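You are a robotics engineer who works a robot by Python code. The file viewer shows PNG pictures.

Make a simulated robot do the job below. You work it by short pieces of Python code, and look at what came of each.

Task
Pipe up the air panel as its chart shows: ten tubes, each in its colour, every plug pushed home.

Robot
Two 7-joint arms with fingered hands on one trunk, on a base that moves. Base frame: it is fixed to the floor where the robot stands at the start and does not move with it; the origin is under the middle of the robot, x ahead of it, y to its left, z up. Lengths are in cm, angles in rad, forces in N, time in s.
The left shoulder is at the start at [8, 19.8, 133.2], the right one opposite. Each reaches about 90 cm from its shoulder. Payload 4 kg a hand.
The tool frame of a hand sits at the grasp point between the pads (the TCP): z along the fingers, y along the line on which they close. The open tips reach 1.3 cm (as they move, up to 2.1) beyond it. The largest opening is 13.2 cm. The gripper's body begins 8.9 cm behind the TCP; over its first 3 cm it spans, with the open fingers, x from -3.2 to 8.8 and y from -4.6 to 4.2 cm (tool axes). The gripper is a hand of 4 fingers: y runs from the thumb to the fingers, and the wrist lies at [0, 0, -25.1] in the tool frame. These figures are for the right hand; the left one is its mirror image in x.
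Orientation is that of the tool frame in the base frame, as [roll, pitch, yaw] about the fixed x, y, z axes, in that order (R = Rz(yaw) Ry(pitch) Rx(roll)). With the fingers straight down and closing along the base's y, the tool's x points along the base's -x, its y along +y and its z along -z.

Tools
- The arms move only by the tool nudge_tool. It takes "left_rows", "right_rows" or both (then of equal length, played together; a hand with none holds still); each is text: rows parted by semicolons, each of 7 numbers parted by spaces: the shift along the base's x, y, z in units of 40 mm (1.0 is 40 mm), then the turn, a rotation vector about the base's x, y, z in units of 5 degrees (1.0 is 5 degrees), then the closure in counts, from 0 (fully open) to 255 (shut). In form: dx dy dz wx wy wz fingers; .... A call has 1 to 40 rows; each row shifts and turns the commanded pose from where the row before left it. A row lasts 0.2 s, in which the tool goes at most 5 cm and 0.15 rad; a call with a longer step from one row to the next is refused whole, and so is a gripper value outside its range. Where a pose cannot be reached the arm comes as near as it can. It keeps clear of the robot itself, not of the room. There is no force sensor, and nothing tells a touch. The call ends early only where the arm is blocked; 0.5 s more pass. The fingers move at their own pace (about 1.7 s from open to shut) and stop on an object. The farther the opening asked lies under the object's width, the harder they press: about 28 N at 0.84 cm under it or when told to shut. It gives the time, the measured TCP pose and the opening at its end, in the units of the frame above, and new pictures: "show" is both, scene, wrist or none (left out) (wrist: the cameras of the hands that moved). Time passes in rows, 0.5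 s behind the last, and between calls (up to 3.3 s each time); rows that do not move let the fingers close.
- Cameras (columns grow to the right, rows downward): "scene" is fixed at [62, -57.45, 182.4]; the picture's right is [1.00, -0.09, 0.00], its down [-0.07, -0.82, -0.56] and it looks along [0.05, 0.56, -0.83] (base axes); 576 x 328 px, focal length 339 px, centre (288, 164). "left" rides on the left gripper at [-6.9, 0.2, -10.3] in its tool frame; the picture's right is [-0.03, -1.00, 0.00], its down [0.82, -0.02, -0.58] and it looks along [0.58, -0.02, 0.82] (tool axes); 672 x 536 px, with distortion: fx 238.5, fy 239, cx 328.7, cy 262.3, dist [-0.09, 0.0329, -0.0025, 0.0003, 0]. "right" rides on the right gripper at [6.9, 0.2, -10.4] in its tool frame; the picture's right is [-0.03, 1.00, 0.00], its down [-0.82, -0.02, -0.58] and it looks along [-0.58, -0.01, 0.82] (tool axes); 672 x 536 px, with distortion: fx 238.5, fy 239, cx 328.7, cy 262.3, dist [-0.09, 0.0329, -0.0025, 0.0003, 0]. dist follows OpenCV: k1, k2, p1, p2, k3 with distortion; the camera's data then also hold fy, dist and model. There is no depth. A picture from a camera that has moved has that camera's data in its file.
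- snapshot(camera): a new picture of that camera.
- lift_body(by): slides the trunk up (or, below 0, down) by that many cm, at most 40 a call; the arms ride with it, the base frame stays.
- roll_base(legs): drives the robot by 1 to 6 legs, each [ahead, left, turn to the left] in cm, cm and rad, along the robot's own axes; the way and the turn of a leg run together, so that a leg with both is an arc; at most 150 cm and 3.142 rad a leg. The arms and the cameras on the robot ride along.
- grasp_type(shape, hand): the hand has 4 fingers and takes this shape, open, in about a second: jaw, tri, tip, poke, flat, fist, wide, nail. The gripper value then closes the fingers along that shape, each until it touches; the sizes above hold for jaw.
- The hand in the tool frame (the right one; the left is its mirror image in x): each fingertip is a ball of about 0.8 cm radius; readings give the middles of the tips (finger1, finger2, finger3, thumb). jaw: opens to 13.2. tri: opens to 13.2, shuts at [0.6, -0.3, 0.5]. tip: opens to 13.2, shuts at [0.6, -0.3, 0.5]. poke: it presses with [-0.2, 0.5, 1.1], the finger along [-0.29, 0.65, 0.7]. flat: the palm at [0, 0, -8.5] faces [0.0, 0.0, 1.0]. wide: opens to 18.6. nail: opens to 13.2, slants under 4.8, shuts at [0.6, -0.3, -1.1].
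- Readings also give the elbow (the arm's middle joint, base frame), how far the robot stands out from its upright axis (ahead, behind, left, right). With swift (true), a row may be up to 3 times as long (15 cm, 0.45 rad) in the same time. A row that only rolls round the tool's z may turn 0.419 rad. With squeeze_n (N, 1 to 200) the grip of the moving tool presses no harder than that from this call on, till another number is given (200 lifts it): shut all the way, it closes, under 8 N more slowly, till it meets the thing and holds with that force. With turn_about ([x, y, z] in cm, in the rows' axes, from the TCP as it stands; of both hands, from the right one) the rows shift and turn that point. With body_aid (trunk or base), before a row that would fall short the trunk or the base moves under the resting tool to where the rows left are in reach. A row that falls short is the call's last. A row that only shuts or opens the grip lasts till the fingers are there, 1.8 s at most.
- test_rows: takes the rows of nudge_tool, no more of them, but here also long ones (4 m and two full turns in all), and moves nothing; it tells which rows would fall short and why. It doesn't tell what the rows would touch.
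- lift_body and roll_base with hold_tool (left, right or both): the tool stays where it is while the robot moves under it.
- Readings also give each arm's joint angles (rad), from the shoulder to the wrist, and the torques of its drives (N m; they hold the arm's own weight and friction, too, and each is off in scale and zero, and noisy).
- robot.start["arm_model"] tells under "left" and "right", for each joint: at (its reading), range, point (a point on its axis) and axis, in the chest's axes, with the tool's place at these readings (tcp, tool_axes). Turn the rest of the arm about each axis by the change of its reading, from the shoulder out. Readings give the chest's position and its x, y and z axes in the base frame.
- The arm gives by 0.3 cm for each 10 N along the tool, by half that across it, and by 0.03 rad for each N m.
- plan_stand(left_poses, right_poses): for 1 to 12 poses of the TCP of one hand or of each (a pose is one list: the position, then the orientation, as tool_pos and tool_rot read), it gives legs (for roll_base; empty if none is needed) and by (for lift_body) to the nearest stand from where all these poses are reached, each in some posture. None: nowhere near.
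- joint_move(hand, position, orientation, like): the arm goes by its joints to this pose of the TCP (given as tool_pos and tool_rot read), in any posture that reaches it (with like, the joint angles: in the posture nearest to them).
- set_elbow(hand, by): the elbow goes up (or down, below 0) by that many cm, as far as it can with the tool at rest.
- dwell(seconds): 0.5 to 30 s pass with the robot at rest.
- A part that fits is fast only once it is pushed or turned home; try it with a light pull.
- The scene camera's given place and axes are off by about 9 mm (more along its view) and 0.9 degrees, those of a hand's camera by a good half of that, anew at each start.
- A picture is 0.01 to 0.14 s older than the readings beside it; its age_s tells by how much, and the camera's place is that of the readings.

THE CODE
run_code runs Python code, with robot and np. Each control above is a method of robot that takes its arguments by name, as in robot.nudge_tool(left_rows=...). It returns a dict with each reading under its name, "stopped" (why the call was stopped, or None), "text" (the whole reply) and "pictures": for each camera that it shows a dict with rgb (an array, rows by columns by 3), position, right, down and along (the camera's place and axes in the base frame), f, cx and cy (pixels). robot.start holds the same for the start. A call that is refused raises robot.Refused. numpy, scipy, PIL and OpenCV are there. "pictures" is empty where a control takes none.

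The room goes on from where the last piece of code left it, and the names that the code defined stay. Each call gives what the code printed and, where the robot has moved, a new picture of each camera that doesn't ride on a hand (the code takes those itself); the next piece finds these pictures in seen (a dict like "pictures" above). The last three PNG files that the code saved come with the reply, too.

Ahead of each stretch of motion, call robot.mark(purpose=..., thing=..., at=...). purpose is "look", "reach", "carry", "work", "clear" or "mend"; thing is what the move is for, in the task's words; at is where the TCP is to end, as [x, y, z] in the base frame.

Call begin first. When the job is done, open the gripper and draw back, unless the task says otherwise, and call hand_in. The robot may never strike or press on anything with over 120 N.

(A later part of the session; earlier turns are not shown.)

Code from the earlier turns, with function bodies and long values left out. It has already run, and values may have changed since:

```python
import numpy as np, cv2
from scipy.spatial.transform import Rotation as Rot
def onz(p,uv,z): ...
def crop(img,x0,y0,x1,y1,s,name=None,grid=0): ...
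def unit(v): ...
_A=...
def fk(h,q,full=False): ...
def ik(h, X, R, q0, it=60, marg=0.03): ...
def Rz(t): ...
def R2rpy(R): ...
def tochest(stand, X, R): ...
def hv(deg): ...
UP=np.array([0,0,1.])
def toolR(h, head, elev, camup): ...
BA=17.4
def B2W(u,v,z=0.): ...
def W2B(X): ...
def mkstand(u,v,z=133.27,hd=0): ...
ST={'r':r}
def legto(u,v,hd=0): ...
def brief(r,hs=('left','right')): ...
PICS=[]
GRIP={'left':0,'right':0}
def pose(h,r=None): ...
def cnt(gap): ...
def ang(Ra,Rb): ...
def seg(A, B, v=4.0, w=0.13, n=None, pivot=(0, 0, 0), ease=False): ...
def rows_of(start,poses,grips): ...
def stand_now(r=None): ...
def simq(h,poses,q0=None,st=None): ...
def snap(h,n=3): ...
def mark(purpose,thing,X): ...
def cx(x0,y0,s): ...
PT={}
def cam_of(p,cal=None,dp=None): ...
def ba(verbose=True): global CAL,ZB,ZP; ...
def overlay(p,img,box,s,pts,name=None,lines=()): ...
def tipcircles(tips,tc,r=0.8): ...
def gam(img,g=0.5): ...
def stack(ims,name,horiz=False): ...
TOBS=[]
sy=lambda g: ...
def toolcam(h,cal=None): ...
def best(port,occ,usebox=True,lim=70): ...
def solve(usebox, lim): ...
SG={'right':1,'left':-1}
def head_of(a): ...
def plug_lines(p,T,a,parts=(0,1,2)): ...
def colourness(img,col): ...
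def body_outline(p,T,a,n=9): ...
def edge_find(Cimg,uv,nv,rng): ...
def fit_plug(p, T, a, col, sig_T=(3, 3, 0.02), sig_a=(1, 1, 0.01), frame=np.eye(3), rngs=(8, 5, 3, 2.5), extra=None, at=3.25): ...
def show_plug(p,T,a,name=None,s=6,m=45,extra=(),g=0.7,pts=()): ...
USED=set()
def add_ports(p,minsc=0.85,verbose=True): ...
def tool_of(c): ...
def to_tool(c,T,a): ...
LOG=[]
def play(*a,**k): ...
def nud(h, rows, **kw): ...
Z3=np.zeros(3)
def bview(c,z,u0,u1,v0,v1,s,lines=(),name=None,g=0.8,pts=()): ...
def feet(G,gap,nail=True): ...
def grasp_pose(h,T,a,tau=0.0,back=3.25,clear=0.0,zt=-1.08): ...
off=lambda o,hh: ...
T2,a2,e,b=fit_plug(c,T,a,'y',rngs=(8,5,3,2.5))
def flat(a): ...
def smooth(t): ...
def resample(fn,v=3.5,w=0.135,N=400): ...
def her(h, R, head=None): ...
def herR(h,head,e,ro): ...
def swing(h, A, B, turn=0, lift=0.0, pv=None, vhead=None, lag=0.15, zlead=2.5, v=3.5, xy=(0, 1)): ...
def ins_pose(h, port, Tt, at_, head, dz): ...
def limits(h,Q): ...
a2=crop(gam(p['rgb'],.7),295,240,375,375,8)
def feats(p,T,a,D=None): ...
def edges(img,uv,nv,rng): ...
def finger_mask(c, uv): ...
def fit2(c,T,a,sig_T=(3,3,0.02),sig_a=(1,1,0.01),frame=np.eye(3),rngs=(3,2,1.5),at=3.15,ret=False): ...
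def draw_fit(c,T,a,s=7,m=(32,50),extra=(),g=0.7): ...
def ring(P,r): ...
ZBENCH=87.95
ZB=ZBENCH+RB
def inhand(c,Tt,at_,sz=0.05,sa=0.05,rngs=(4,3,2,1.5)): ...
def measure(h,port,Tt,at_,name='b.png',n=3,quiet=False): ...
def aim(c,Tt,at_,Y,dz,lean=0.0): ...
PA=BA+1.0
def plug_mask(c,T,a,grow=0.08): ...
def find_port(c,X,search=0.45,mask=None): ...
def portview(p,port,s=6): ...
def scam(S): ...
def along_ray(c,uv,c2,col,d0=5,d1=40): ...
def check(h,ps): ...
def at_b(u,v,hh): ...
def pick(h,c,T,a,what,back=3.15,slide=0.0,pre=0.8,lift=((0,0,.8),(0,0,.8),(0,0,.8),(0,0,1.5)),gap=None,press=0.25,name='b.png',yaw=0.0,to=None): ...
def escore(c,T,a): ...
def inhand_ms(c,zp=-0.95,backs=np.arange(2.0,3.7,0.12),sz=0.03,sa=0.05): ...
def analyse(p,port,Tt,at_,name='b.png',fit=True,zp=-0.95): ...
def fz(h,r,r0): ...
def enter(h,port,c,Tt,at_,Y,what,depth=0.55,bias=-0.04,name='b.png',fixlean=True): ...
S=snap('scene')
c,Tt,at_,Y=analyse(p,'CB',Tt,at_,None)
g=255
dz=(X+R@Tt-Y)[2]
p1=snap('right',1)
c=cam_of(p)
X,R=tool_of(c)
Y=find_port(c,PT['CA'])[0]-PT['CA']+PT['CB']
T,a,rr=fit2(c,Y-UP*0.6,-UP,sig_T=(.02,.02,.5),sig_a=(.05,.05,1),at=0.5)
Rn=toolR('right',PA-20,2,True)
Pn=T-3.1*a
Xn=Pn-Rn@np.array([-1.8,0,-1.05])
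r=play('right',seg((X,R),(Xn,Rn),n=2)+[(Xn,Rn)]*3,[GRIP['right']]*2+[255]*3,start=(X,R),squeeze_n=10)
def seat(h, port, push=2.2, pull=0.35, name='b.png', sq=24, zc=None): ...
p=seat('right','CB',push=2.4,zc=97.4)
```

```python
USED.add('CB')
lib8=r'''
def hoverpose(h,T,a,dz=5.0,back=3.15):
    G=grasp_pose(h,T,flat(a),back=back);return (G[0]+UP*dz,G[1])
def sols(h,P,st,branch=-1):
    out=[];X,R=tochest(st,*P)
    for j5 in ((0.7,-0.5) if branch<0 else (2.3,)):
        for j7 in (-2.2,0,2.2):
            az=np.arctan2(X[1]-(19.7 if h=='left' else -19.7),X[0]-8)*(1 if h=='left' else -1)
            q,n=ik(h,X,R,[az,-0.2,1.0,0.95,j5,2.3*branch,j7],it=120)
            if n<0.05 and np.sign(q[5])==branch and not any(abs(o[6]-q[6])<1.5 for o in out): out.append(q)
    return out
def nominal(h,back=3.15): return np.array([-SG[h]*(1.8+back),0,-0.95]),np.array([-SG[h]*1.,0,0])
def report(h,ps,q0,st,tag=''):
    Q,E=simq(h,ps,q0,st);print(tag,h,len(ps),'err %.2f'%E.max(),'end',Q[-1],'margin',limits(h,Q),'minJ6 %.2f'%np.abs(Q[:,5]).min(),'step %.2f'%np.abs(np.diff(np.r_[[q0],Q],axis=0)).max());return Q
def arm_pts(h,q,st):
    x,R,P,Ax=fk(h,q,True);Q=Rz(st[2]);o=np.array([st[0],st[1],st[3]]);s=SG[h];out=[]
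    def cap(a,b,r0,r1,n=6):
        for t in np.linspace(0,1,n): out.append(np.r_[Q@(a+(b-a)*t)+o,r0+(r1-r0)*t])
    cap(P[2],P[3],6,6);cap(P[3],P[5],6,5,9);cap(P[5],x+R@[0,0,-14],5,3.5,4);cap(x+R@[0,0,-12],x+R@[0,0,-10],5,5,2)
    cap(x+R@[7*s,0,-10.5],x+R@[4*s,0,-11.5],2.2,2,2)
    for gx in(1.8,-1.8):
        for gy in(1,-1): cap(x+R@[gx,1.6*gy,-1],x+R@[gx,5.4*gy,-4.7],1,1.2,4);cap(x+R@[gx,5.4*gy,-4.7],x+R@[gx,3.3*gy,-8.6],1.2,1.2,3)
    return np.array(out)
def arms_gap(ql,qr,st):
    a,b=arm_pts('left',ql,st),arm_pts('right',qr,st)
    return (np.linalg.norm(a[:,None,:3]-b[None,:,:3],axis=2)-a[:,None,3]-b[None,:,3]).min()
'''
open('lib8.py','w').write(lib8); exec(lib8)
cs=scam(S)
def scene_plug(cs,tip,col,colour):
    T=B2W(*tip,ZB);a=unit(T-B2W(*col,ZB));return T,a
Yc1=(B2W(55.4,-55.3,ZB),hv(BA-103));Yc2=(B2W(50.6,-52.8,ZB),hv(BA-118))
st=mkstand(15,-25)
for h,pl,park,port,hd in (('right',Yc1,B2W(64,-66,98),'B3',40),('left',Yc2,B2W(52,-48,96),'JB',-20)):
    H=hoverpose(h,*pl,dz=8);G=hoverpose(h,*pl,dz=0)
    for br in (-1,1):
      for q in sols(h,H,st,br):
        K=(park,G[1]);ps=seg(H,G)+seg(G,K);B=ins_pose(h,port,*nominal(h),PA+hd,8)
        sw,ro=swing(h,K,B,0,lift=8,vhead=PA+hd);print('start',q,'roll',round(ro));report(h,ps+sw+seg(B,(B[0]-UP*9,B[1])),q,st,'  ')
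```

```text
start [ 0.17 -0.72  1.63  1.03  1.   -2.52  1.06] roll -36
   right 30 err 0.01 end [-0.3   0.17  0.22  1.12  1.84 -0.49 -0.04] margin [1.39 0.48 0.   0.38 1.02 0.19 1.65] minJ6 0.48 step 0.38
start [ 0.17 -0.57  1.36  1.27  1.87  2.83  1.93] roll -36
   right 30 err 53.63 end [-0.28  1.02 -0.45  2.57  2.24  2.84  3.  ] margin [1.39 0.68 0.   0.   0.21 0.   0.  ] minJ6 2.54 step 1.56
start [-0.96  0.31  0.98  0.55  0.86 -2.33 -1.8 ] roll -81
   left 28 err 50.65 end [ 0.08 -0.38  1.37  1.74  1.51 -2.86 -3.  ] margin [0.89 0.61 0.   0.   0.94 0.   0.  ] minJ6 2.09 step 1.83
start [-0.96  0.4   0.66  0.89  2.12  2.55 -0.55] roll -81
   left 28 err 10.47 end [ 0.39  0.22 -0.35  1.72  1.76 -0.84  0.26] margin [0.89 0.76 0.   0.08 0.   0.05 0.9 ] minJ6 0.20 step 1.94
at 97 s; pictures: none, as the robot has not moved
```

```python
lib8+=r'''
def PV(h): return np.array([-1.8*SG[h],0,-1.])
def pinch(h,P): return P[0]+P[1]@PV(h)
def fkw(h,q,st):
    x,R=fk(h,q);Q=Rz(st[2]);return Q@x+[st[0],st[1],st[3]],Q@R
def ikpos(h,P,q,st,it=30):
    m=_A[h];q=np.array(q,float);lo=m['rng'][:4,0]+.03;hi=m['rng'][:4,1]-.03;X=tochest(st,P,np.eye(3))[0]
    for k in range(it):
        x,r,Pj,Ax=fk(h,q,True);x=x+r@PV(h);e=X-x
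        if np.linalg.norm(e)<0.01: break
        J=np.cross(Ax[:4],x-Pj[:4]).T;free=np.ones(4,bool)
        for _ in range(3):
            Jf=J*free;dq=Jf.T@np.linalg.solve(Jf@Jf.T+1.0*np.eye(3),e);bad=((q[:4]<=lo+1e-9)&(dq<0))|((q[:4]>=hi-1e-9)&(dq>0))
            if not bad.any(): break
            free&=~bad
        q[:4]=np.clip(q[:4]+dq,lo,hi)
    return q
def end_sols(h,B,q0,st,branch=None):
    X,R=tochest(st,*B);out=[];br=branch or np.sign(q0[5]);qa=ikpos(h,pinch(h,B),q0,st)
    for j5 in(-1.6,0,0.8,1.6,2.4):
        for j6 in(0.8,2.2):
            for j7 in(-2,0,2):
                q,n=ik(h,X,R,np.r_[qa[:4],j5,j6*br,j7],it=80)
                if n<0.05 and np.sign(q[5])==br and not any(abs(o[6]-q[6])<1.5 and abs(o[4]-q[4])<1.5 for o in out): out.append(q)
    return sorted(out,key=lambda q:np.abs(q-q0)[4:].sum())
def spline(pts):
    from scipy.interpolate import PchipInterpolator
    pts=np.array(pts);d=np.r_[0,np.cumsum(np.linalg.norm(np.diff(pts,axis=0),axis=1)+1e-3)];return PchipInterpolator(d/d[-1],pts)
def jpath(h,q0,A,B,st,via=(),N=60,win=(0,1),win7=None,branch=None,k=0):
    # dense poses from A to B: the pinch point runs through via, the wrist joints turn evenly within win
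    f=spline([pinch(h,A)]+list(via)+[pinch(h,B)]);qe=end_sols(h,B,q0,st,branch)[k];win7=win7 or win
    for rep in range(3):
        q=np.array(q0,float);out=[]
        for t in np.linspace(0,1,N+1):
            s=np.clip((t-win[0])/(win[1]-win[0]),0,1);s7=np.clip((t-win7[0])/(win7[1]-win7[0]),0,1)
            q[4:]=q0[4:]+(qe[4:]-q0[4:])*[s,s,s7];q=ikpos(h,f(t),q,st);out.append(fkw(h,q,st)[1])
        qe=ik(h,*tochest(st,*B),q)[0]
    e0=Rot.from_matrix(A[1]@out[0].T).as_rotvec();e1=Rot.from_matrix(B[1]@out[-1].T).as_rotvec();ps=[]
    for t,R in zip(np.linspace(0,1,N+1),out):
        R=Rot.from_rotvec(e0*(1-t)+e1*t).as_matrix()@R;ps.append((f(t)-R@PV(h),R))
    return ps
def at_t(ps,t):
    x=t*(len(ps)-1);i=min(int(x),len(ps)-2);w=x-i;(Xa,Ra),(Xb,Rb)=ps[i],ps[i+1]
    return Xa+(Xb-Xa)*w,Rot.from_rotvec(Rot.from_matrix(Rb@Ra.T).as_rotvec()*w).as_matrix()@Ra
def sync(paths,v=3.6,w=0.135,N=240):
    # dense paths of one or two hands -> rows played together
    ts=np.linspace(0,1,N+1);D={h:[at_t(p,t) for t in ts] for h,p in paths.items()}
    d=np.r_[0,np.cumsum([max(max(np.linalg.norm(P[i+1][0]-P[i][0])/v,ang(P[i][1],P[i+1][1])/w) for P in D.values()) for i in range(N)])]
    n=max(int(np.ceil(d[-1]-1e-6)),1);tt=np.interp(np.linspace(0,d[-1],n+1)[1:],d,ts)
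    return {h:[at_t(p,t) for t in tt] for h,p in paths.items()}
def lowest(h,Q,st):
    # least height of the hand over bench and over the panel's top
    lo=[99,99]
    for q in Q:
        a=arm_pts(h,q,st);x,R=fkw(h,q,st);a=np.r_[a,[np.r_[x+R@[-3.7*SG[h],0,z],1.7] for z in(-13,-15.5)]]
        u=a[:,:3]@hv(BA);v=a[:,:3]@hv(BA+90);z=a[:,2]-a[:,3]
        m=u+a[:,3]>44
        if m.any(): lo[0]=min(lo[0],z[m].min()-ZBENCH)
        m=(u+a[:,3]>74)&(v>-48)&(v<18)
        if m.any(): lo[1]=min(lo[1],z[m].min()-ZP)
    return np.round(lo,1)
def simboth(P,q0=None,st=None):
    st=st or stand_now();q0=q0 or {h:np.array(ST['r'][h+'_joint angles']) for h in SG};Q={}
    for h in P: Q[h]=report(h,P[h],q0[h],st);print('    over bench, panel',lowest(h,Q[h],st))
    n=len(next(iter(P.values())));g=[arms_gap(*[Q[h][i] if h in Q else q0[h] for h in('left','right')],st) for i in range(n)]
    print('  arms gap min %.1f at %d, end %.1f'%(min(g),np.argmin(g),g[-1]),end='')
    if len(P)==2: print('; plugs apart max %.1f'%max(np.linalg.norm(pinch('left',a)-pinch('right',b)) for a,b in zip(P['left'],P['right'])),end='')
    print();return {h:(Q[h][-1] if h in Q else q0[h]) for h in SG}
'''
open('lib8.py','w').write(lib8); exec(lib8)
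st=mkstand(15,-25);q0={};P={}
for h,pl,park,port,hd,via,dz in (('right',Yc1,B2W(64,-66,98),'B3',40,[B2W(66,-56,112),B2W(72,-36,114)],13),('left',Yc2,B2W(52,-48,96),'JB',-20,[B2W(56,-36,112),B2W(66,-12,114)],13)):
    H=hoverpose(h,*pl,dz=8);K=(park,H[1]);q=sols(h,H,st,-1)[0];q0[h]=simq(h,seg(H,K),q,st)[0][-1]
    B=ins_pose(h,port,*nominal(h),PA+hd,dz);print(h,end_sols(h,B,q0[h],st))
    P[h]=jpath(h,q0[h],K,B,st,via,win=(0.15,1))
PP=sync(P);qe=simboth(PP,q0,st)
for h in PP: print(h,[np.round(W2B(R@[-SG[h],0,0]),1) for X,R in PP[h][::4]])
```

```text
right [array([-0.3 ,  0.41, -0.22,  1.8 ,  1.01, -0.67,  0.99])]
left [array([ 0.39, -0.54,  1.26,  1.05,  1.58, -0.87,  0.52])]
 right 38 err 0.00 end [-0.3  -0.13  0.9   1.04  1.22 -0.55  0.68] margin [1.42 0.54 0.06 0.68 1.62 0.27 2.19] minJ6 0.55 step 0.12
    over bench, panel [12.8 12.5]
 left 38 err 0.00 end [ 0.39 -0.64  1.49  0.81  1.68 -0.85  0.37] margin [0.92 0.03 0.06 0.6  1.18 0.36 1.27] minJ6 0.85 step 0.16
    over bench, panel [10.9 13. ]
  arms gap min 1.9 at 0, end 9.2; plugs apart max 22.0
right [array([-0.2, -1. ,  0. ]), array([-0.1, -1. , -0. ]), array([-0.1, -1. , -0.2]), array([-0.1, -0.9, -0.4]), array([ 0. , -0.8, -0.5]), array([ 0.1, -0.7, -0.7]), array([ 0.1, -0.6, -0.8]), array([ 0.2, -0.4, -0.9]), array([ 0.1, -0.2, -1. ]), array([ 0., -0., -1.])]
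left [array([-0.4, -0.9,  0. ]), array([-0.2, -0.9,  0.3]), array([ 0.2, -0.8,  0.6]), array([ 0.6, -0.5,  0.7]), array([ 0.8, -0. ,  0.6]), array([0.8, 0.4, 0.3]), array([ 0.7,  0.7, -0. ]), array([ 0.4,  0.8, -0.4]), array([ 0.2,  0.6, -0.8]), array([ 0. ,  0.1, -1. ])]
at 97 s; pictures: none, as the robot has not moved
```

```python
st=mkstand(17,-21);q0={};P={}
for h,br,pl,park,port,hd,via,dz in (('right',-1,Yc1,B2W(65,-67,98),'B3',42,[B2W(66,-56,112),B2W(72,-36,114)],13),('left',1,Yc2,B2W(52,-48,96),'JB',18,[B2W(56,-36,112),B2W(66,-12,114)],13)):
    H=hoverpose(h,*pl,dz=8);K=(park,H[1]);q=sols(h,H,st,br)[0];print(h,'hover',q);q0[h]=simq(h,seg(H,hoverpose(h,*pl,dz=0))+seg(H,K),q,st)[0][-1]
    B=ins_pose(h,port,*nominal(h),PA+hd,dz);print(h,end_sols(h,B,q0[h],st))
    P[h]=jpath(h,q0[h],K,B,st,via,win=(0.15,1))
PP=sync(P);qe=simboth(PP,q0,st)
for h in PP: print(h,[np.round(W2B(R@[-SG[h],0,0]),1) for X,R in PP[h][::4]])
simboth({h:seg(PP[h][-1],(PP[h][-1][0]-UP*14.2,PP[h][-1][1]),n=4) for h in PP},qe,st)
print([robot.joint_move.__doc__])
```

```text
right hover [ 0.3  -0.77  1.63  1.09  1.01 -2.54  0.94]
right [array([-0.2 , -0.22,  0.91,  1.15,  1.34, -0.71,  0.67])]
left hover [-1.03  0.53  0.55  0.84  2.18  2.47 -0.42]
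left [array([-0.19, -0.64,  1.14,  1.32,  1.8 ,  0.67, -0.64])]
 right 20 err 0.00 end [-0.2  -0.23  0.94  1.13  1.35 -0.7   0.65] margin [1.32 0.49 0.09 0.69 1.51 0.25 2.28] minJ6 0.70 step 0.17
    over bench, panel [12.8 12.5]
 left 20 err 0.01 end [-0.19 -0.29  0.52  1.77  1.99  0.77 -0.93] margin [0.85 0.62 0.66 0.42 0.79 0.19 2.07] minJ6 0.77 step 0.17
    over bench, panel [10.8 13. ]
  arms gap min 0.8 at 0, end 6.9; plugs apart max 23.1
right [array([-0.2, -1. ,  0. ]), array([-0.1, -1. , -0. ]), array([-0. , -0.9, -0.4]), array([ 0.1, -0.7, -0.7]), array([ 0.1, -0.3, -1. ])]
left [array([-0.4, -0.9,  0.1]), array([-0.5, -0.9,  0.1]), array([-0.5, -0.9, -0.3]), array([-0.2, -0.7, -0.7]), array([-0. , -0.3, -0.9])]
 right 4 err 0.01 end [-0.2  -0.02  0.45  1.06  1.87 -0.65  0.01] margin [1.67 0.95 0.83 1.02 1.   2.19 2.49] minJ6 0.64 step 0.18
    over bench, panel [ 3.4 -1.7]
 left 4 err 0.01 end [-0.19 -0.15  0.14  1.59  1.44  0.61 -0.19] margin [1.67 0.88 0.6  0.83 0.97 2.16 2.23] minJ6 0.61 step 0.21
    over bench, panel [ 3.4 -1.2]
  arms gap min 6.9 at 3, end 6.9; plugs apart max 17.2
[None]
at 97 s; pictures: none, as the robot has not moved
```

```python
def release_path(h,gap=2.2,back=(1.6,3.5,6.0),up=(0.1,1.2,4.0),load=0.35,side=0.0):
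    X,R=pose(h);f_=flat(R[:,2]);l_=np.cross(UP,f_);S_=(X+UP*load,R)
    ps=[(X,R),(X,R)]+[(X-f_*b+UP*u+l_*side*b/back[-1],R) for b,u in zip(back,up)]
    return S_,ps,[255]+[cnt(gap)]*(len(ps)-1)
S_,ps,gs=release_path('right')
Bn=(B2W(66,-36,103),toolR('right',PA-25,8,True));ex=seg(ps[-1],Bn);ps+=ex;gs+=[gs[-1]]*len(ex)
if check('right',ps):
    mark('clear','yellow tube at CHUCK B',Bn[0]);r=play('right',ps,gs,start=S_)
    p=snap('right');add_ports(p,0.9);crop(p['rgb'],0,60,672,400,1.5,'a.png')
    H=hoverpose('right',*Yc1,dz=8.5);mark('reach','yellow tube for 3B and JAWS B',H[0]-UP*8.5)
    r=robot.roll_base(legs=[legto(17,-21)]);brief(r)
    st=stand_now();qH=sols('right',H,st,-1)[0];q=np.array(r['right_joint angles'])
    for t in np.linspace(0,1,6): qq=q+(qH-q)*t;print(W2B(fkw('right',qq,st)[0]),lowest('right',[qq],st),end=';')
```

```text
8 rows; ik 0.0 end [-0.42 -0.85  0.87  1.71  1.62  1.03 -0.6 ] margin [1.45 0.3  0.79 0.86 1.25 1.84 2.4 ] step 0.12 every row is in reach
right t 99.8 at B [ 66.07 -35.95 102.79] err [ 0.07  0.05 -0.21] 0.76 deg gap 2.36 q [-0.41 -0.85  0.87  1.7   1.62  1.   -0.59]
ports ['A1 [-0.01 -0.05] 0.94', 'A2 [-0.02 -0.03] 0.95', 'A3 [-0.02 -0.02] 0.94', 'B3 [ 0.   -0.03] 0.92']
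t 101.4 stopped None base [22.49, -15.4, 0.305] chest z 133.09
left B [52.34 -5.2  98.7 ] rot [3.137, 0.001, -2.835] gap 13.17 q [-0.12 -1.03  1.66  1.41  1.89  2.81 -2.7 ]
right B [ 68.52 -42.53 102.68] rot [-3.109, -1.433, -0.133] gap 2.36 q [-0.41 -0.84  0.86  1.7   1.62  1.   -0.58]
[ 68.44 -42.73 102.86] [11.2 99. ];[ 73.81 -34.48 113.27] [14.6 17.1];[ 74.14 -26.08 114.38] [16.3 18. ];[ 71.45 -24.5  106.96] [15. 99.];[ 65.75 -33.56  98.01] [ 8.4 99. ];[ 56.51 -50.48  96.17] [ 8.2 99. ];
at 101 s; pictures: scene, a.png
```

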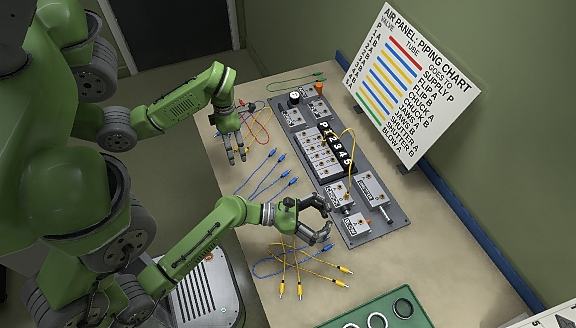

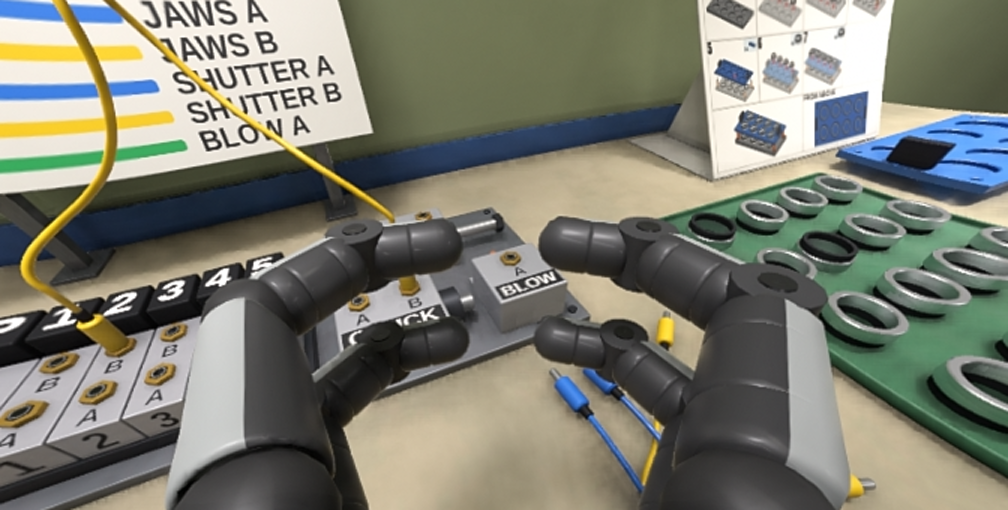

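```python
S=snap('scene');cs=scam(S);c=cam_of(p)
f=cx(0,60,1.5)
for uv in [(72,305),(28,270),(60,222),(108,160),(100,90),(62,5),(110,5),(200,80),(300,155),(385,212)]:
    X,v=along_ray(c,np.array(f(*uv)),cs,'y',8,45);print(W2B(X),round(v),end='; ')
```

```text
[ 80.96 -13.81  97.36] 20; [ 83.   -12.32  99.08] 10; [ 77.79 -18.9  103.4 ] 42; [ 87.58 -17.46 103.28] 35; [ 98.21 -15.21 105.59] 78; [ 94.89 -17.97 110.27] 75; [ 99.63 -18.81 110.33] 81; [ 83.81 -25.7  107.47] 22; [ 81.35 -29.55 103.37] 42; [ 79.63 -33.56  99.33] 4;
at 101 s; pictures: none, as the robot has not moved
```

```python
r=robot.joint_move(hand='right',position=[float(v) for v in H[0]],orientation=[float(v) for v in R2rpy(H[1])],like=[float(v) for v in qH]);brief(r,['right'])
r=robot.grasp_type(shape='nail',hand='left');ST['r']=r;GRIP['left']=0
def locate(h,T,a,col,p=None,rng=16,zfree=0.03):
    p=p or snap(h);c=cam_of(p);T=T.copy();T[2]=ZB
    T,a,e,b=fit_plug(c,T,flat(a),col,rngs=(rng,10,6,3));T[2]=ZB
    T,a,rr=fit2(c,T,flat(a),sig_T=(3,3,zfree),sig_a=(1,1,zfree/2));print(h,'plug tip',W2B(T),'head %.1f'%(head_of(a)-BA),rr);return c,T,a
c,T,a=locate('right',*Yc1,'y')
c2,T2,a2=locate('right',*Yc2,'y',p=PICS[-1])
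G=grasp_pose('right',T,flat(a))
bview(c,ZB-0.1,43,66,-62,-28,32,feet(G,2.2)+[[T,T-4.6*a],[T2,T2-4.6*a2]],'a.png')
```

```text
Traceback (most recent call last):
  File "code72", line 2, in <module>
    r=robot.joint_move(hand='right',position=[float(v) for v in H[0]],orientation=[float(v) for v in R2rpy(H[1])],like=[float(v) for v in qH]);brief(r,['right'])
Refused: it found no way there; nothing moved
at 101 s; pictures: scene
```

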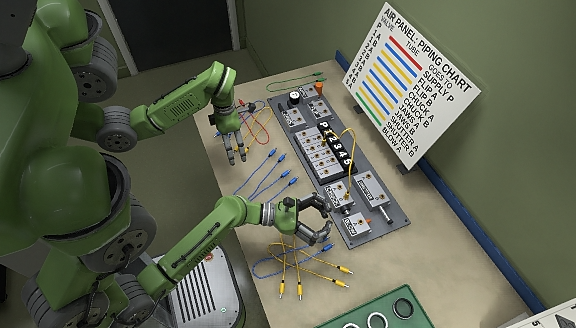

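```python
A=pose('right');q=np.array(ST['r']['right_joint angles'])
print(end_sols('right',H,q,st,-1))
d=jpath('right',q,A,H,st,via=[B2W(69,-46,104),B2W(62,-52,102)],branch=-1)
ps=sync({'right':d})['right'];simboth({'right':ps});ok=check('right',ps)
print(np.round(simq('right',ps)[0][::2],2))
```

```text
[array([ 0.28, -0.79,  1.63,  1.13,  1.06, -2.59,  1.01])]
 right 18 err 0.01 end [ 0.27 -0.81  1.66  1.11  1.04 -2.57  0.99] margin [1.14 0.   0.   0.82 0.91 0.3  2.01] minJ6 0.01 step 0.60
    over bench, panel [ 8.2 99. ]
  arms gap min 19.1 at 7, end 25.4
18 rows; ik 0.01 end [ 0.27 -0.81  1.66  1.11  1.04 -2.57  0.99] margin [1.14 0.   0.   0.82 0.91 0.3  2.01] step 0.60 right hand would fall short: row 4, 5, 6, 7, 8, 9, 10, 11, 12, 13, 14, 15, 16, 17, 18 (row 4: the arm would meet the robot's body; short by 2.0 cm and 0.14 rad; another posture of the arm reaches the last pose; with body_aid the robot looks for a place from which the rows are in reach)
[[-0.28 -0.85  0.82  1.73  1.64  0.73 -0.5 ]
 [ 0.1  -1.07  1.07  1.58  1.96  0.01 -0.54]
 [ 0.49 -1.14  1.17  1.62  1.4  -0.7   0.26]
 [ 0.69 -1.15  1.29  1.62  1.35 -1.2   0.48]
 [ 0.72 -1.13  1.43  1.55  1.3  -1.55  0.62]
 [ 0.68 -1.08  1.56  1.45  1.25 -1.83  0.72]
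 [ 0.59 -1.02  1.66  1.32  1.19 -2.06  0.81]
 [ 0.47 -0.91  1.66  1.24  1.14 -2.3   0.91]
 [ 0.34 -0.83  1.66  1.15  1.08 -2.49  0.97]]
at 101 s; pictures: scene
```

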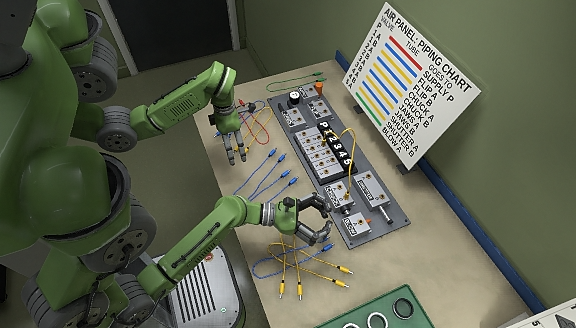

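```python
for via in ([B2W(73,-35,107),B2W(68,-33,104),B2W(60,-43,99)],[B2W(73,-38,106),B2W(68,-38,102),B2W(60,-46,98)],[B2W(73,-33,108),B2W(70,-27,106),B2W(63,-35,99)]):
    d=jpath('right',q,A,H,st,via=via,branch=-1);ps=sync({'right':d})['right'];ok=check('right',ps);Q=simq('right',ps)[0];print(Q[:,1].min(),lowest('right',Q,st))
    if ok: break
```

```text
20 rows; ik 0.02 end [ 0.27 -0.8   1.65  1.11  1.04 -2.57  0.99] margin [1.4  0.   0.   0.88 0.88 0.29 2.01] step 0.47 right hand would fall short: row 8 (row 8: the arm would meet the robot's body; short by 0.3 cm and 0.017 rad; another posture of the arm reaches the last pose; with body_aid the robot looks for a place from which the rows are in reach)
-1.15192 [ 8.2 13.2]
19 rows; ik 0.02 end [ 0.27 -0.81  1.65  1.11  1.04 -2.57  0.99] margin [1.35 0.   0.   0.88 0.85 0.29 2.01] step 0.48 right hand would fall short: row 6 (row 6: the arm would meet the robot's body; short by 0.6 cm and 0.035 rad; another posture of the arm reaches the last pose; with body_aid the robot looks for a place from which the rows are in reach)
-1.15192 [ 8.2 12.2]
21 rows; ik 0.02 end [ 0.27 -0.8   1.65  1.11  1.04 -2.57  0.99] margin [1.48 0.   0.   0.86 0.88 0.29 2.01] step 0.25 every row is in reach
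-1.15192 [ 8.2 13.9]
at 101 s; pictures: scene
```

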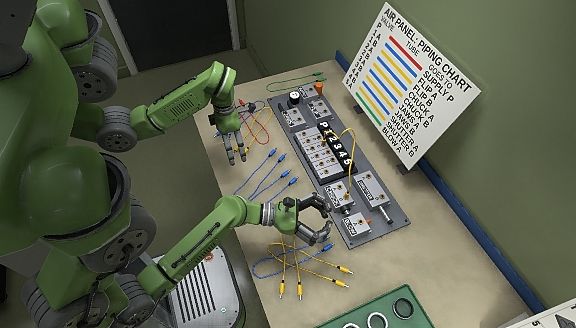

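```python
H2=(H[0]-UP*3,H[1]);r=play('right',ps+[H2,H2])
def locate(h,T,a,col,p=None,rng=16,zfree=0.03):
    p=p or snap(h);c=cam_of(p);T=T.copy();T[2]=ZB
    T,a,e,b=fit_plug(c,T,flat(a),col,rngs=(rng,10,6,3));T[2]=ZB
    T,a,rr=fit2(c,T,flat(a),sig_T=(3,3,zfree),sig_a=(1,1,zfree/2));print(h,'plug tip',W2B(T),'head %.1f'%(head_of(a)-BA),rr);return c,T,a
c,T,a=locate('right',*Yc1,'y')
c2,T2,a2=locate('right',*Yc2,'y',p=PICS[-1])
G=grasp_pose('right',T,flat(a))
bview(c,ZB-0.1,43,66,-62,-28,32,feet(G,2.2)+[[T,T-4.6*a],[T2,T2-4.6*a2]],'a.png')
```

```text
right t 104.3 at B [ 67.04 -27.92 104.04] err [10.53 22.56 10.87] 81.93 deg gap 2.35 q [ 0.1  -1.17  1.4   1.39  1.5  -0.93  0.24]
<string>:47: RuntimeWarning: invalid value encountered in divide
Traceback (most recent call last):
  File "code75", line 7, in <module>
    c,T,a=locate('right',*Yc1,'y')
          ~~~~~~^^^^^^^^^^^^^^^^^^
  File "code75", line 5, in locate
    T,a,e,b=fit_plug(c,T,flat(a),col,rngs=(rng,10,6,3));T[2]=ZB
            ~~~~~~~~^^^^^^^^^^^^^^^^^^^^^^^^^^^^^^^^^^^
ValueError: Residuals are not finite in the initial point.
at 104 s; pictures: scene
```

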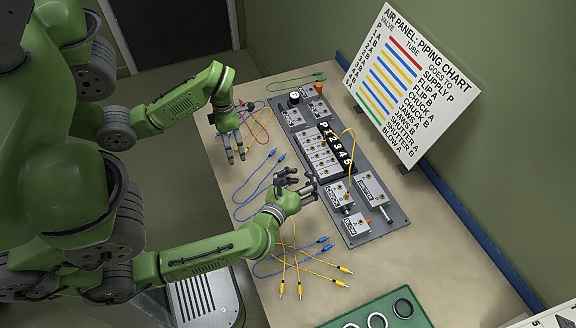

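```python
print(r['text'][-900:]); print(r['text'][:300]); print([k for k in r.keys()])
```

```text
2, 0.0, 0.02]
left_elbow: [23.04, 5.89, 113.2]
right_tool_pos: [72.32, -6.59, 104.04]
right_tool_rot: [2.227, -1.251, 1.912]
right_finger_gap: 2.35
right_shape: nail
right_fingertips: [[1.73, 1.9, -1.17], [-1.78, 1.92, -1.11], [-1.78, -1.96, -1.14], [1.93, -1.93, -1.1]]
right_joint angles: [0.098, -1.166, 1.395, 1.386, 1.501, -0.929, 0.244]
right_joint torques: [0.05, 1.83, 9.99, 6.94, 0.87, 0.4, 0.0]
right_elbow: [28.31, -33.62, 111.14]
right hand out of reach, approached as far as the arm can: row 11 (row 11: the arm would meet the robot's body; short by 3.5 cm and 0.122 rad)
right joints allow a turn about the tool's z of: [2.618, -3.665]
trunk travel left (down, up): [-74.0, 10.0]
robot x, y, heading: [22.47, -15.37, 0.305]
stands out: [52.2, 27.5, 27.5, 27.9]
chest position: [22.91, -15.3, 133.32]
chest axes: [[0.9538, 0.3006, -0.0005], [-0.3006, 0.9538, 0.0], [0.0005, 0.0002, 1.0]]
t: 104.3
left_tool_pos: [51.32, 10.94, 98.68]
left_tool_rot: [-3.141, 0.0, -2.837]
left_finger_gap: 13.17
left_shape: jaw
left_fingertips: [[-1.81, 7.38, 0.49], [1.84, 7.39, 0.43], [1.74, -7.4, 0.51], [-1.81, -7.4, 0.43]]
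left_joint angles: [-0.12, -1.025, 1.66, 1.412, 1.892, 2.812, -2.7]
left_joint
['stopped', 'text', 't', 'left_tool_pos', 'left_tool_rot', 'left_finger_gap', 'left_shape', 'left_fingertips', 'left_joint angles', 'left_joint torques', 'left_elbow', 'right_tool_pos', 'right_tool_rot', 'right_finger_gap', 'right_shape', 'right_fingertips', 'right_joint angles', 'right_joint torques', 'right_elbow', 'right hand out of reach, approached as far as the arm can', "right joints allow a turn about the tool's z of", 'trunk travel left (down, up)', 'robot x, y, heading', 'stands out', 'chest position', 'chest axes', 'pictures']
at 104 s; pictures: none, as the robot has not moved
```

```python
def short(r): return [k+': '+str(r[k]) for k in r if 'out of reach' in k or 'blocked' in k]
def go(P,G=None,start=None,**kw):
    # rows for one or both hands; G: grip per hand (a count or a list)
    G=G or {};start=start or {};rows={h:rows_of(start.get(h) or pose(h),P[h],G.get(h,GRIP[h])) for h in P};n=len(next(iter(rows.values())))
    assert all(len(v)==n for v in rows.values())
    for i in range(0,n,40):
        r=robot.nudge_tool(**{h+'_rows':';'.join(rows[h][i:i+40]) for h in P},**kw);ST['r']=r;LOG.append(r)
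        if r['stopped'] or short(r): print('!!',r['stopped'],short(r));raise RuntimeError('move ended early')
    for h in P:
        GRIP[h]=int(rows[h][-1].split()[-1]);X,R=pose(h);print(h,'t',r['t'],'at',W2B(X),'err',W2B(X-P[h][-1][0]),'%.1f deg'%np.degrees(ang(R,P[h][-1][1])),'gap',r[h+'_finger_gap'],'q',np.round(r[h+'_joint angles'],2))
    return r
def play(h,poses,grips=None,start=None,**kw): return go({h:poses},{h:GRIP[h] if grips is None else grips},{h:start},**kw)
def test2(P):
    tx=robot.test_rows(**{h+'_rows':';'.join(rows_of(pose(h),P[h],GRIP[h])[:40]) for h in P})['text'];L=[l for l in tx.split('\n') if 'fingertips' not in l];print(L);return not any('short' in l for l in L)
A=pose('right');q=np.array(ST['r']['right_joint angles']);st=stand_now()
d=jpath('right',q,A,H2,st,via=[B2W(66,-33,101),B2W(61,-44,98)],win=(0,0.75));P=sync({'right':d});P['right'].append(H2);simboth(P)
print(np.round(simq('right',P['right'])[0][::2,:4],2).tolist())
if test2(P):
    r=go(P)
    c,T,a=locate('right',*Yc1,'y')
    c2,T2,a2=locate('right',*Yc2,'y',p=PICS[-1])
    G=grasp_pose('right',T,flat(a))
    bview(c,ZB-0.1,43,66,-62,-28,32,feet(G,2.2)+[[T,T-4.6*a],[T2,T2-4.6*a2]],'a.png')
```

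```text
right 14 err 0.02 end [ 0.29 -0.82  1.62  1.06  0.9  -2.38  0.83] margin [1.56 0.01 0.   1.02 1.42 0.48 2.17] minJ6 1.13 step 0.20
    over bench, panel [ 5.2 99. ]
  arms gap min 16.9 at 0, end 25.3
[[0.19, -1.14, 1.44, 1.35], [0.29, -1.12, 1.57, 1.29], [0.31, -1.09, 1.66, 1.25], [0.28, -0.99, 1.66, 1.24], [0.21, -0.89, 1.66, 1.18], [0.12, -0.8, 1.65, 1.09], [0.29, -0.82, 1.62, 1.06]]
['every row is in reach']
right t 109.1 at [ 56.6  -50.62  93.  ] err [ 0.09 -0.15 -0.17] 0.4 deg gap 2.35 q [ 0.29 -0.61  1.27  1.34  1.13 -2.69  1.07]
right plug tip [ 55.32 -55.28  88.45] head -109.6 [ 0.53  0.4  -0.25  0.55  0.1  -0.23]
right plug tip [ 51.08 -52.94  88.54] head -104.1 [ 0.13 -0.22  0.13  0.51 -0.01 -0.23]
at 109 s; pictures: scene, a.png
```

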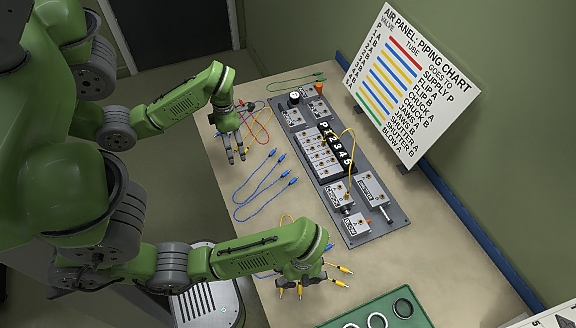

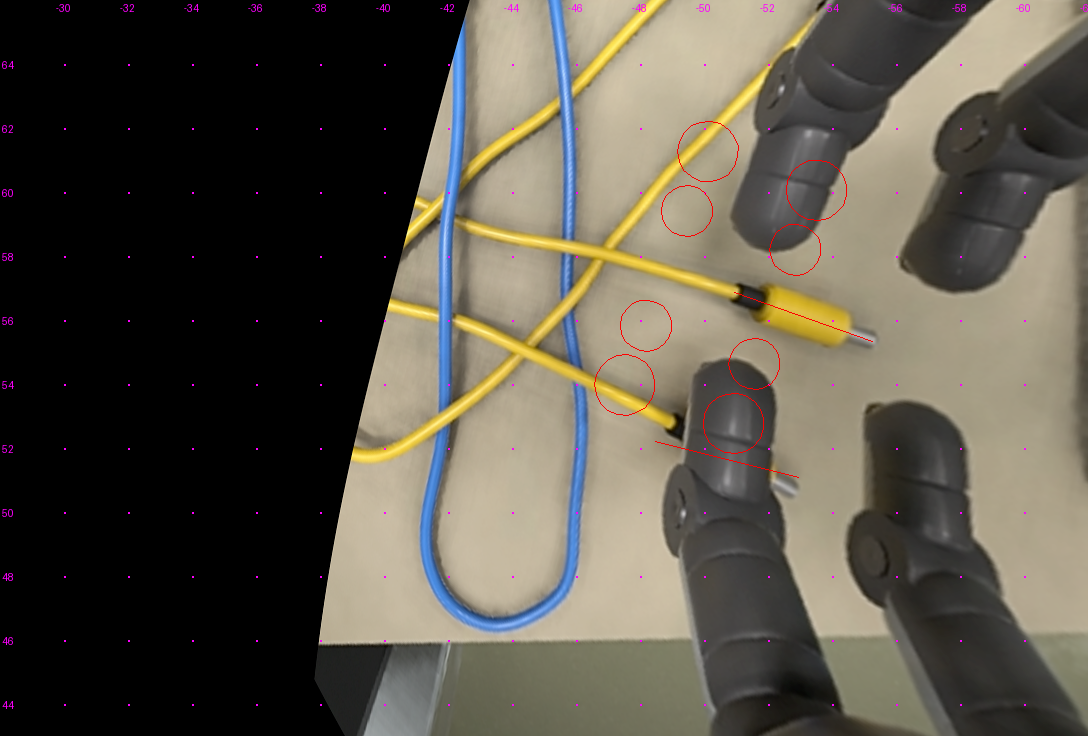

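```python
A=pose('left');Hl=(B2W(62.6,-30.3,94.5),toolR('left',BA+170,90,False))
ps=seg(A,(B2W(57,-14,99),seg(A,Hl,n=2)[0][1]))+seg((B2W(57,-14,99),seg(A,Hl,n=2)[0][1]),Hl);P={'left':ps+[Hl]};simboth(P)
if test2(P):
    mark('reach','bend of the yellow tube',Hl[0]-UP*5);r=go(P,{'left':cnt(2.2)})
    p=snap('left');c=cam_of(p);add_ports(p,0.85);print(r['left_fingertips'])
    tl=toolcam('left');tips=np.array(r['left_fingertips'])
    overlay(tl,gam(p['rgb'],.7),(100,0,572,400),2.5,[],'a.png',tipcircles(tips,tl,.76))
```

```text
left 9 err 0.00 end [-0.65  0.09  0.91  0.99  2.05  2.64 -2.19] margin [1.22 0.24 0.01 0.95 0.82 0.01 0.35] minJ6 2.64 step 0.16
    over bench, panel [ 6.6 99. ]
  arms gap min 6.3 at 7, end 6.3
['every row is in reach']
left t 111.4 at [ 62.78 -30.29  94.61] err [0.18 0.01 0.11] 0.3 deg gap 2.21 q [-0.65  0.04  1.07  0.81  2.16  2.49 -2.07]
ports []
[[-1.8, 0.96, 0.21], [1.8, 0.99, 0.17], [1.78, -1.04, 0.15], [-1.76, -1.67, 0.27]]
at 111 s; pictures: scene, a.png
```

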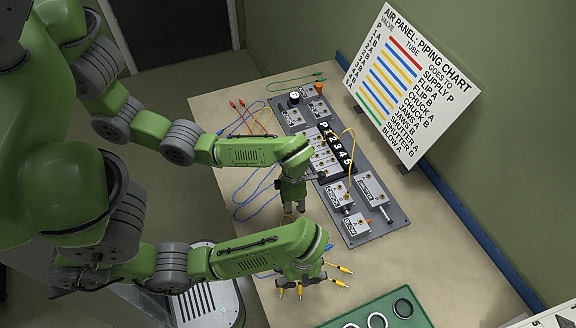

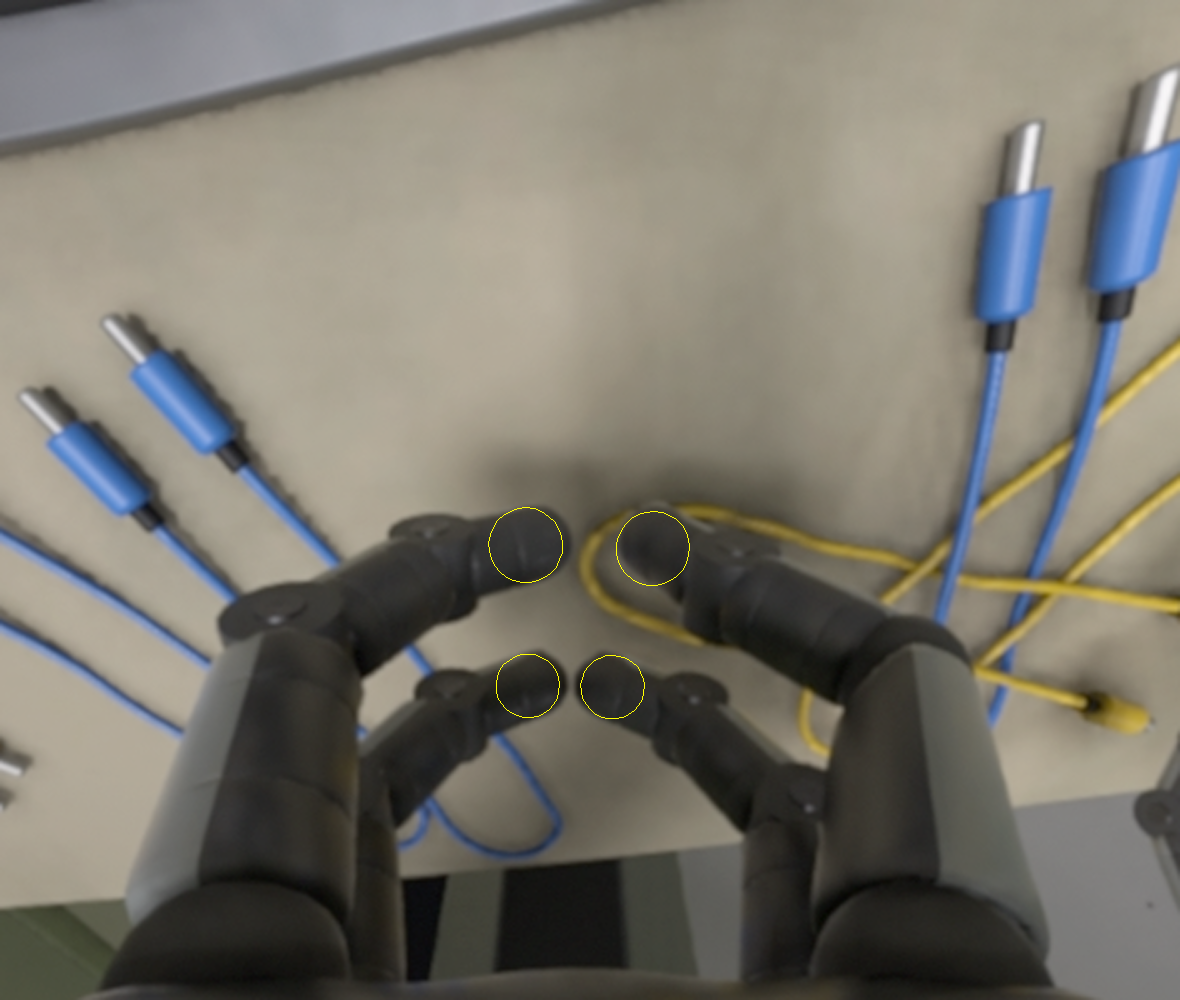

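```python
f=cx(100,0,2.5);ap=onz(c,f(587,566),ZBENCH+0.3);print(W2B(ap),W2B(onz(c,f(700,512),ZBENCH+.3)),W2B(onz(c,f(680,632),ZBENCH+.3)))
r=robot.grasp_type(shape='nail',hand='left');ST['r']=r;GRIP['left']=0
G=grasp_pose('left',ap,hv(BA+168),back=0);A=pose('left')
ps=[A]*6+seg(A,(G[0]+UP*1.2,G[1]),n=3)+[(G[0]+UP*.4,G[1]),(G[0]-UP*.15,G[1])]
ps=ps[5:];r=play('left',ps,cnt(2.0));print(r['left_fingertips'],r['left_joint torques'])
p=snap('left');c=cam_of(p);tl=toolcam('left');tips=np.array(r['left_fingertips'])
overlay(tl,gam(p['rgb'],.6),(200,130,472,360),4,[],'a.png',tipcircles(tips,tl,.76))
```

```text
[ 61.1  -30.7   88.25] [ 62.41 -34.39  88.25] [ 58.12 -33.56  88.25]
left t 116.0 at [ 62.78 -31.24  87.7 ] err [-0.09 -0.17  0.18] 0.4 deg gap 1.95 q [-0.67  0.09  0.84  0.87  2.34  2.24 -1.92]
[[-1.78, 1.75, -1.11], [1.82, 1.81, -1.09], [1.79, -1.9, -1.19], [-1.86, -1.78, -1.08]] [1.89, 12.87, 9.44, 5.05, 0.09, -0.09, 0.01]
at 116 s; pictures: scene, a.png
```

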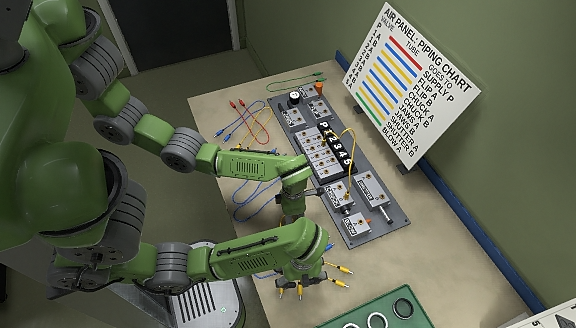

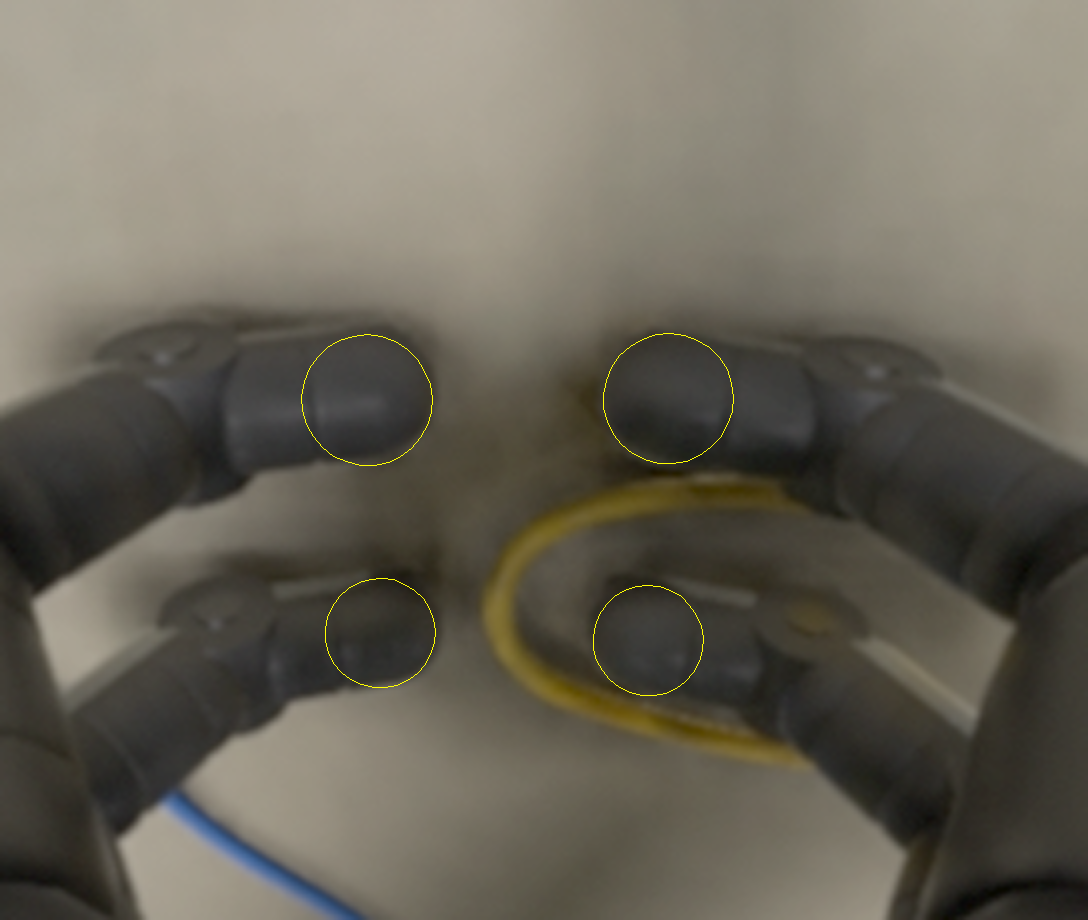

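```python
for X,uv in zip(np.array([[-1.8,1.78,-1.1],[1.8,1.78,-1.1],[1.8,-1.78,-1.1],[-1.8,-1.78,-1.1]]),[(291.8,228.3),(295,287),(361.5,288.3),(366.5,229.3)]): TOBS.append(('left',X,uv,1.2))
mark('carry','yellow tube out of the heap',B2W(65,-15,90))
d=B2W(0.12,1)
r=nud('left',[(Z3,Z3,255)]*4+[(UP*.6+d*.3,Z3,255),(UP*.7+d*1.0,Z3,255),(UP*.6+d*1.5,Z3,255),(UP*.3+d*2,Z3,255),(d*2,Z3,255),(d*2,Z3,255)],squeeze_n=5)
def topS(name='c.png',u0=42,u1=100,v0=-62,v1=26,s=13,z=None):
    S=snap('scene');cs=scam(S);bview(cs,z or ZB,u0,u1,v0,v1,s,name=name,g=1);return cs
p=snap('left');crop(gam(p['rgb'],.7),150,100,672,400,2,'a.png');q=snap('right');crop(q['rgb'],100,0,572,330,2,'b.png')
```

```text
left t 118.9 None at B [ 63.63 -22.06  89.9 ] gap 0.01 tq [1.31, 13.13, 11.99, 6.46, -0.05, -0.03, 0.04]
at 119 s; pictures: scene, a.png, b.png
```

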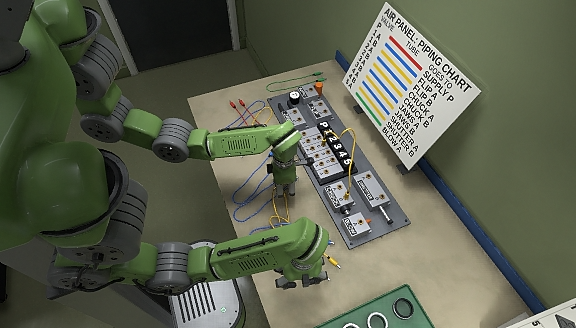

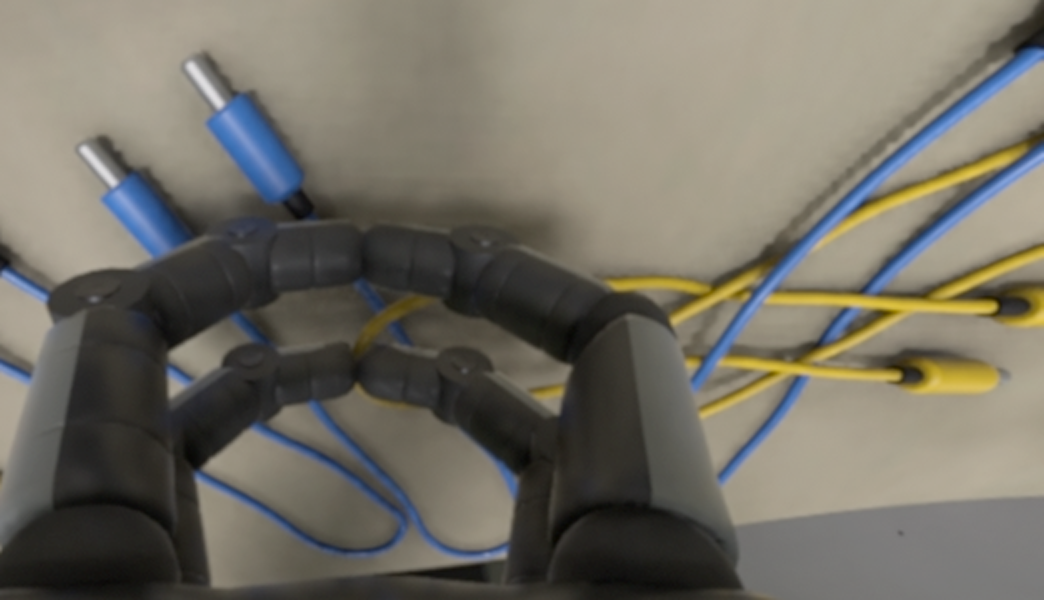

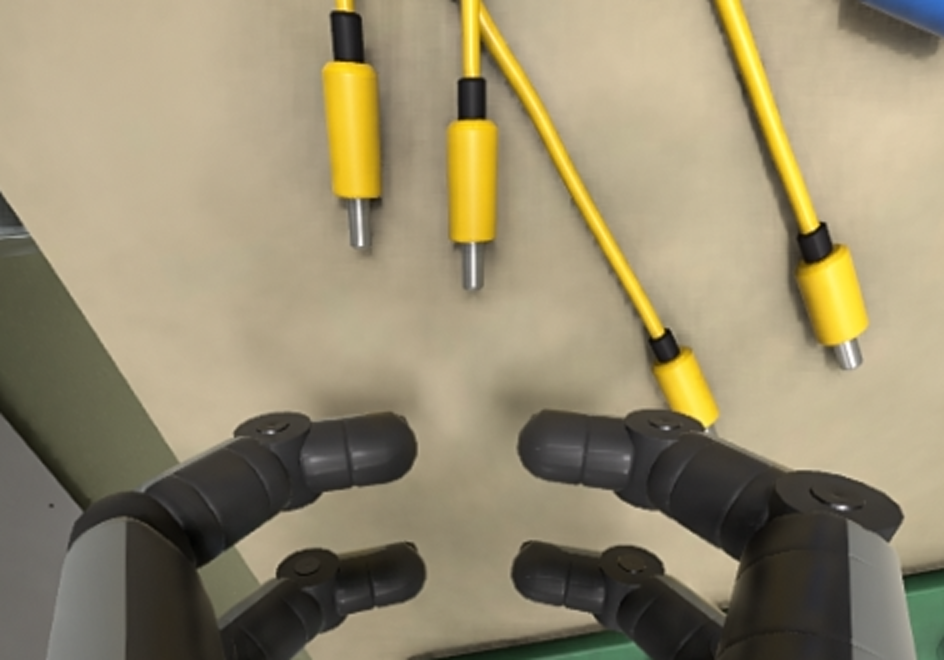

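```python
a1=bview(cam_of(p),ZB-0.1,44,74,-58,-14,24);a2=bview(cam_of(q),ZB-0.1,44,74,-58,-14,24);a3=bview(scam(snap('scene')),ZB-0.1,44,74,-58,-14,24)
stack([a1,a3],'a.png');a2.crop((520,0,1056,720)).save('b.png')
```

```text
at 119 s; pictures: a.png, b.png
```

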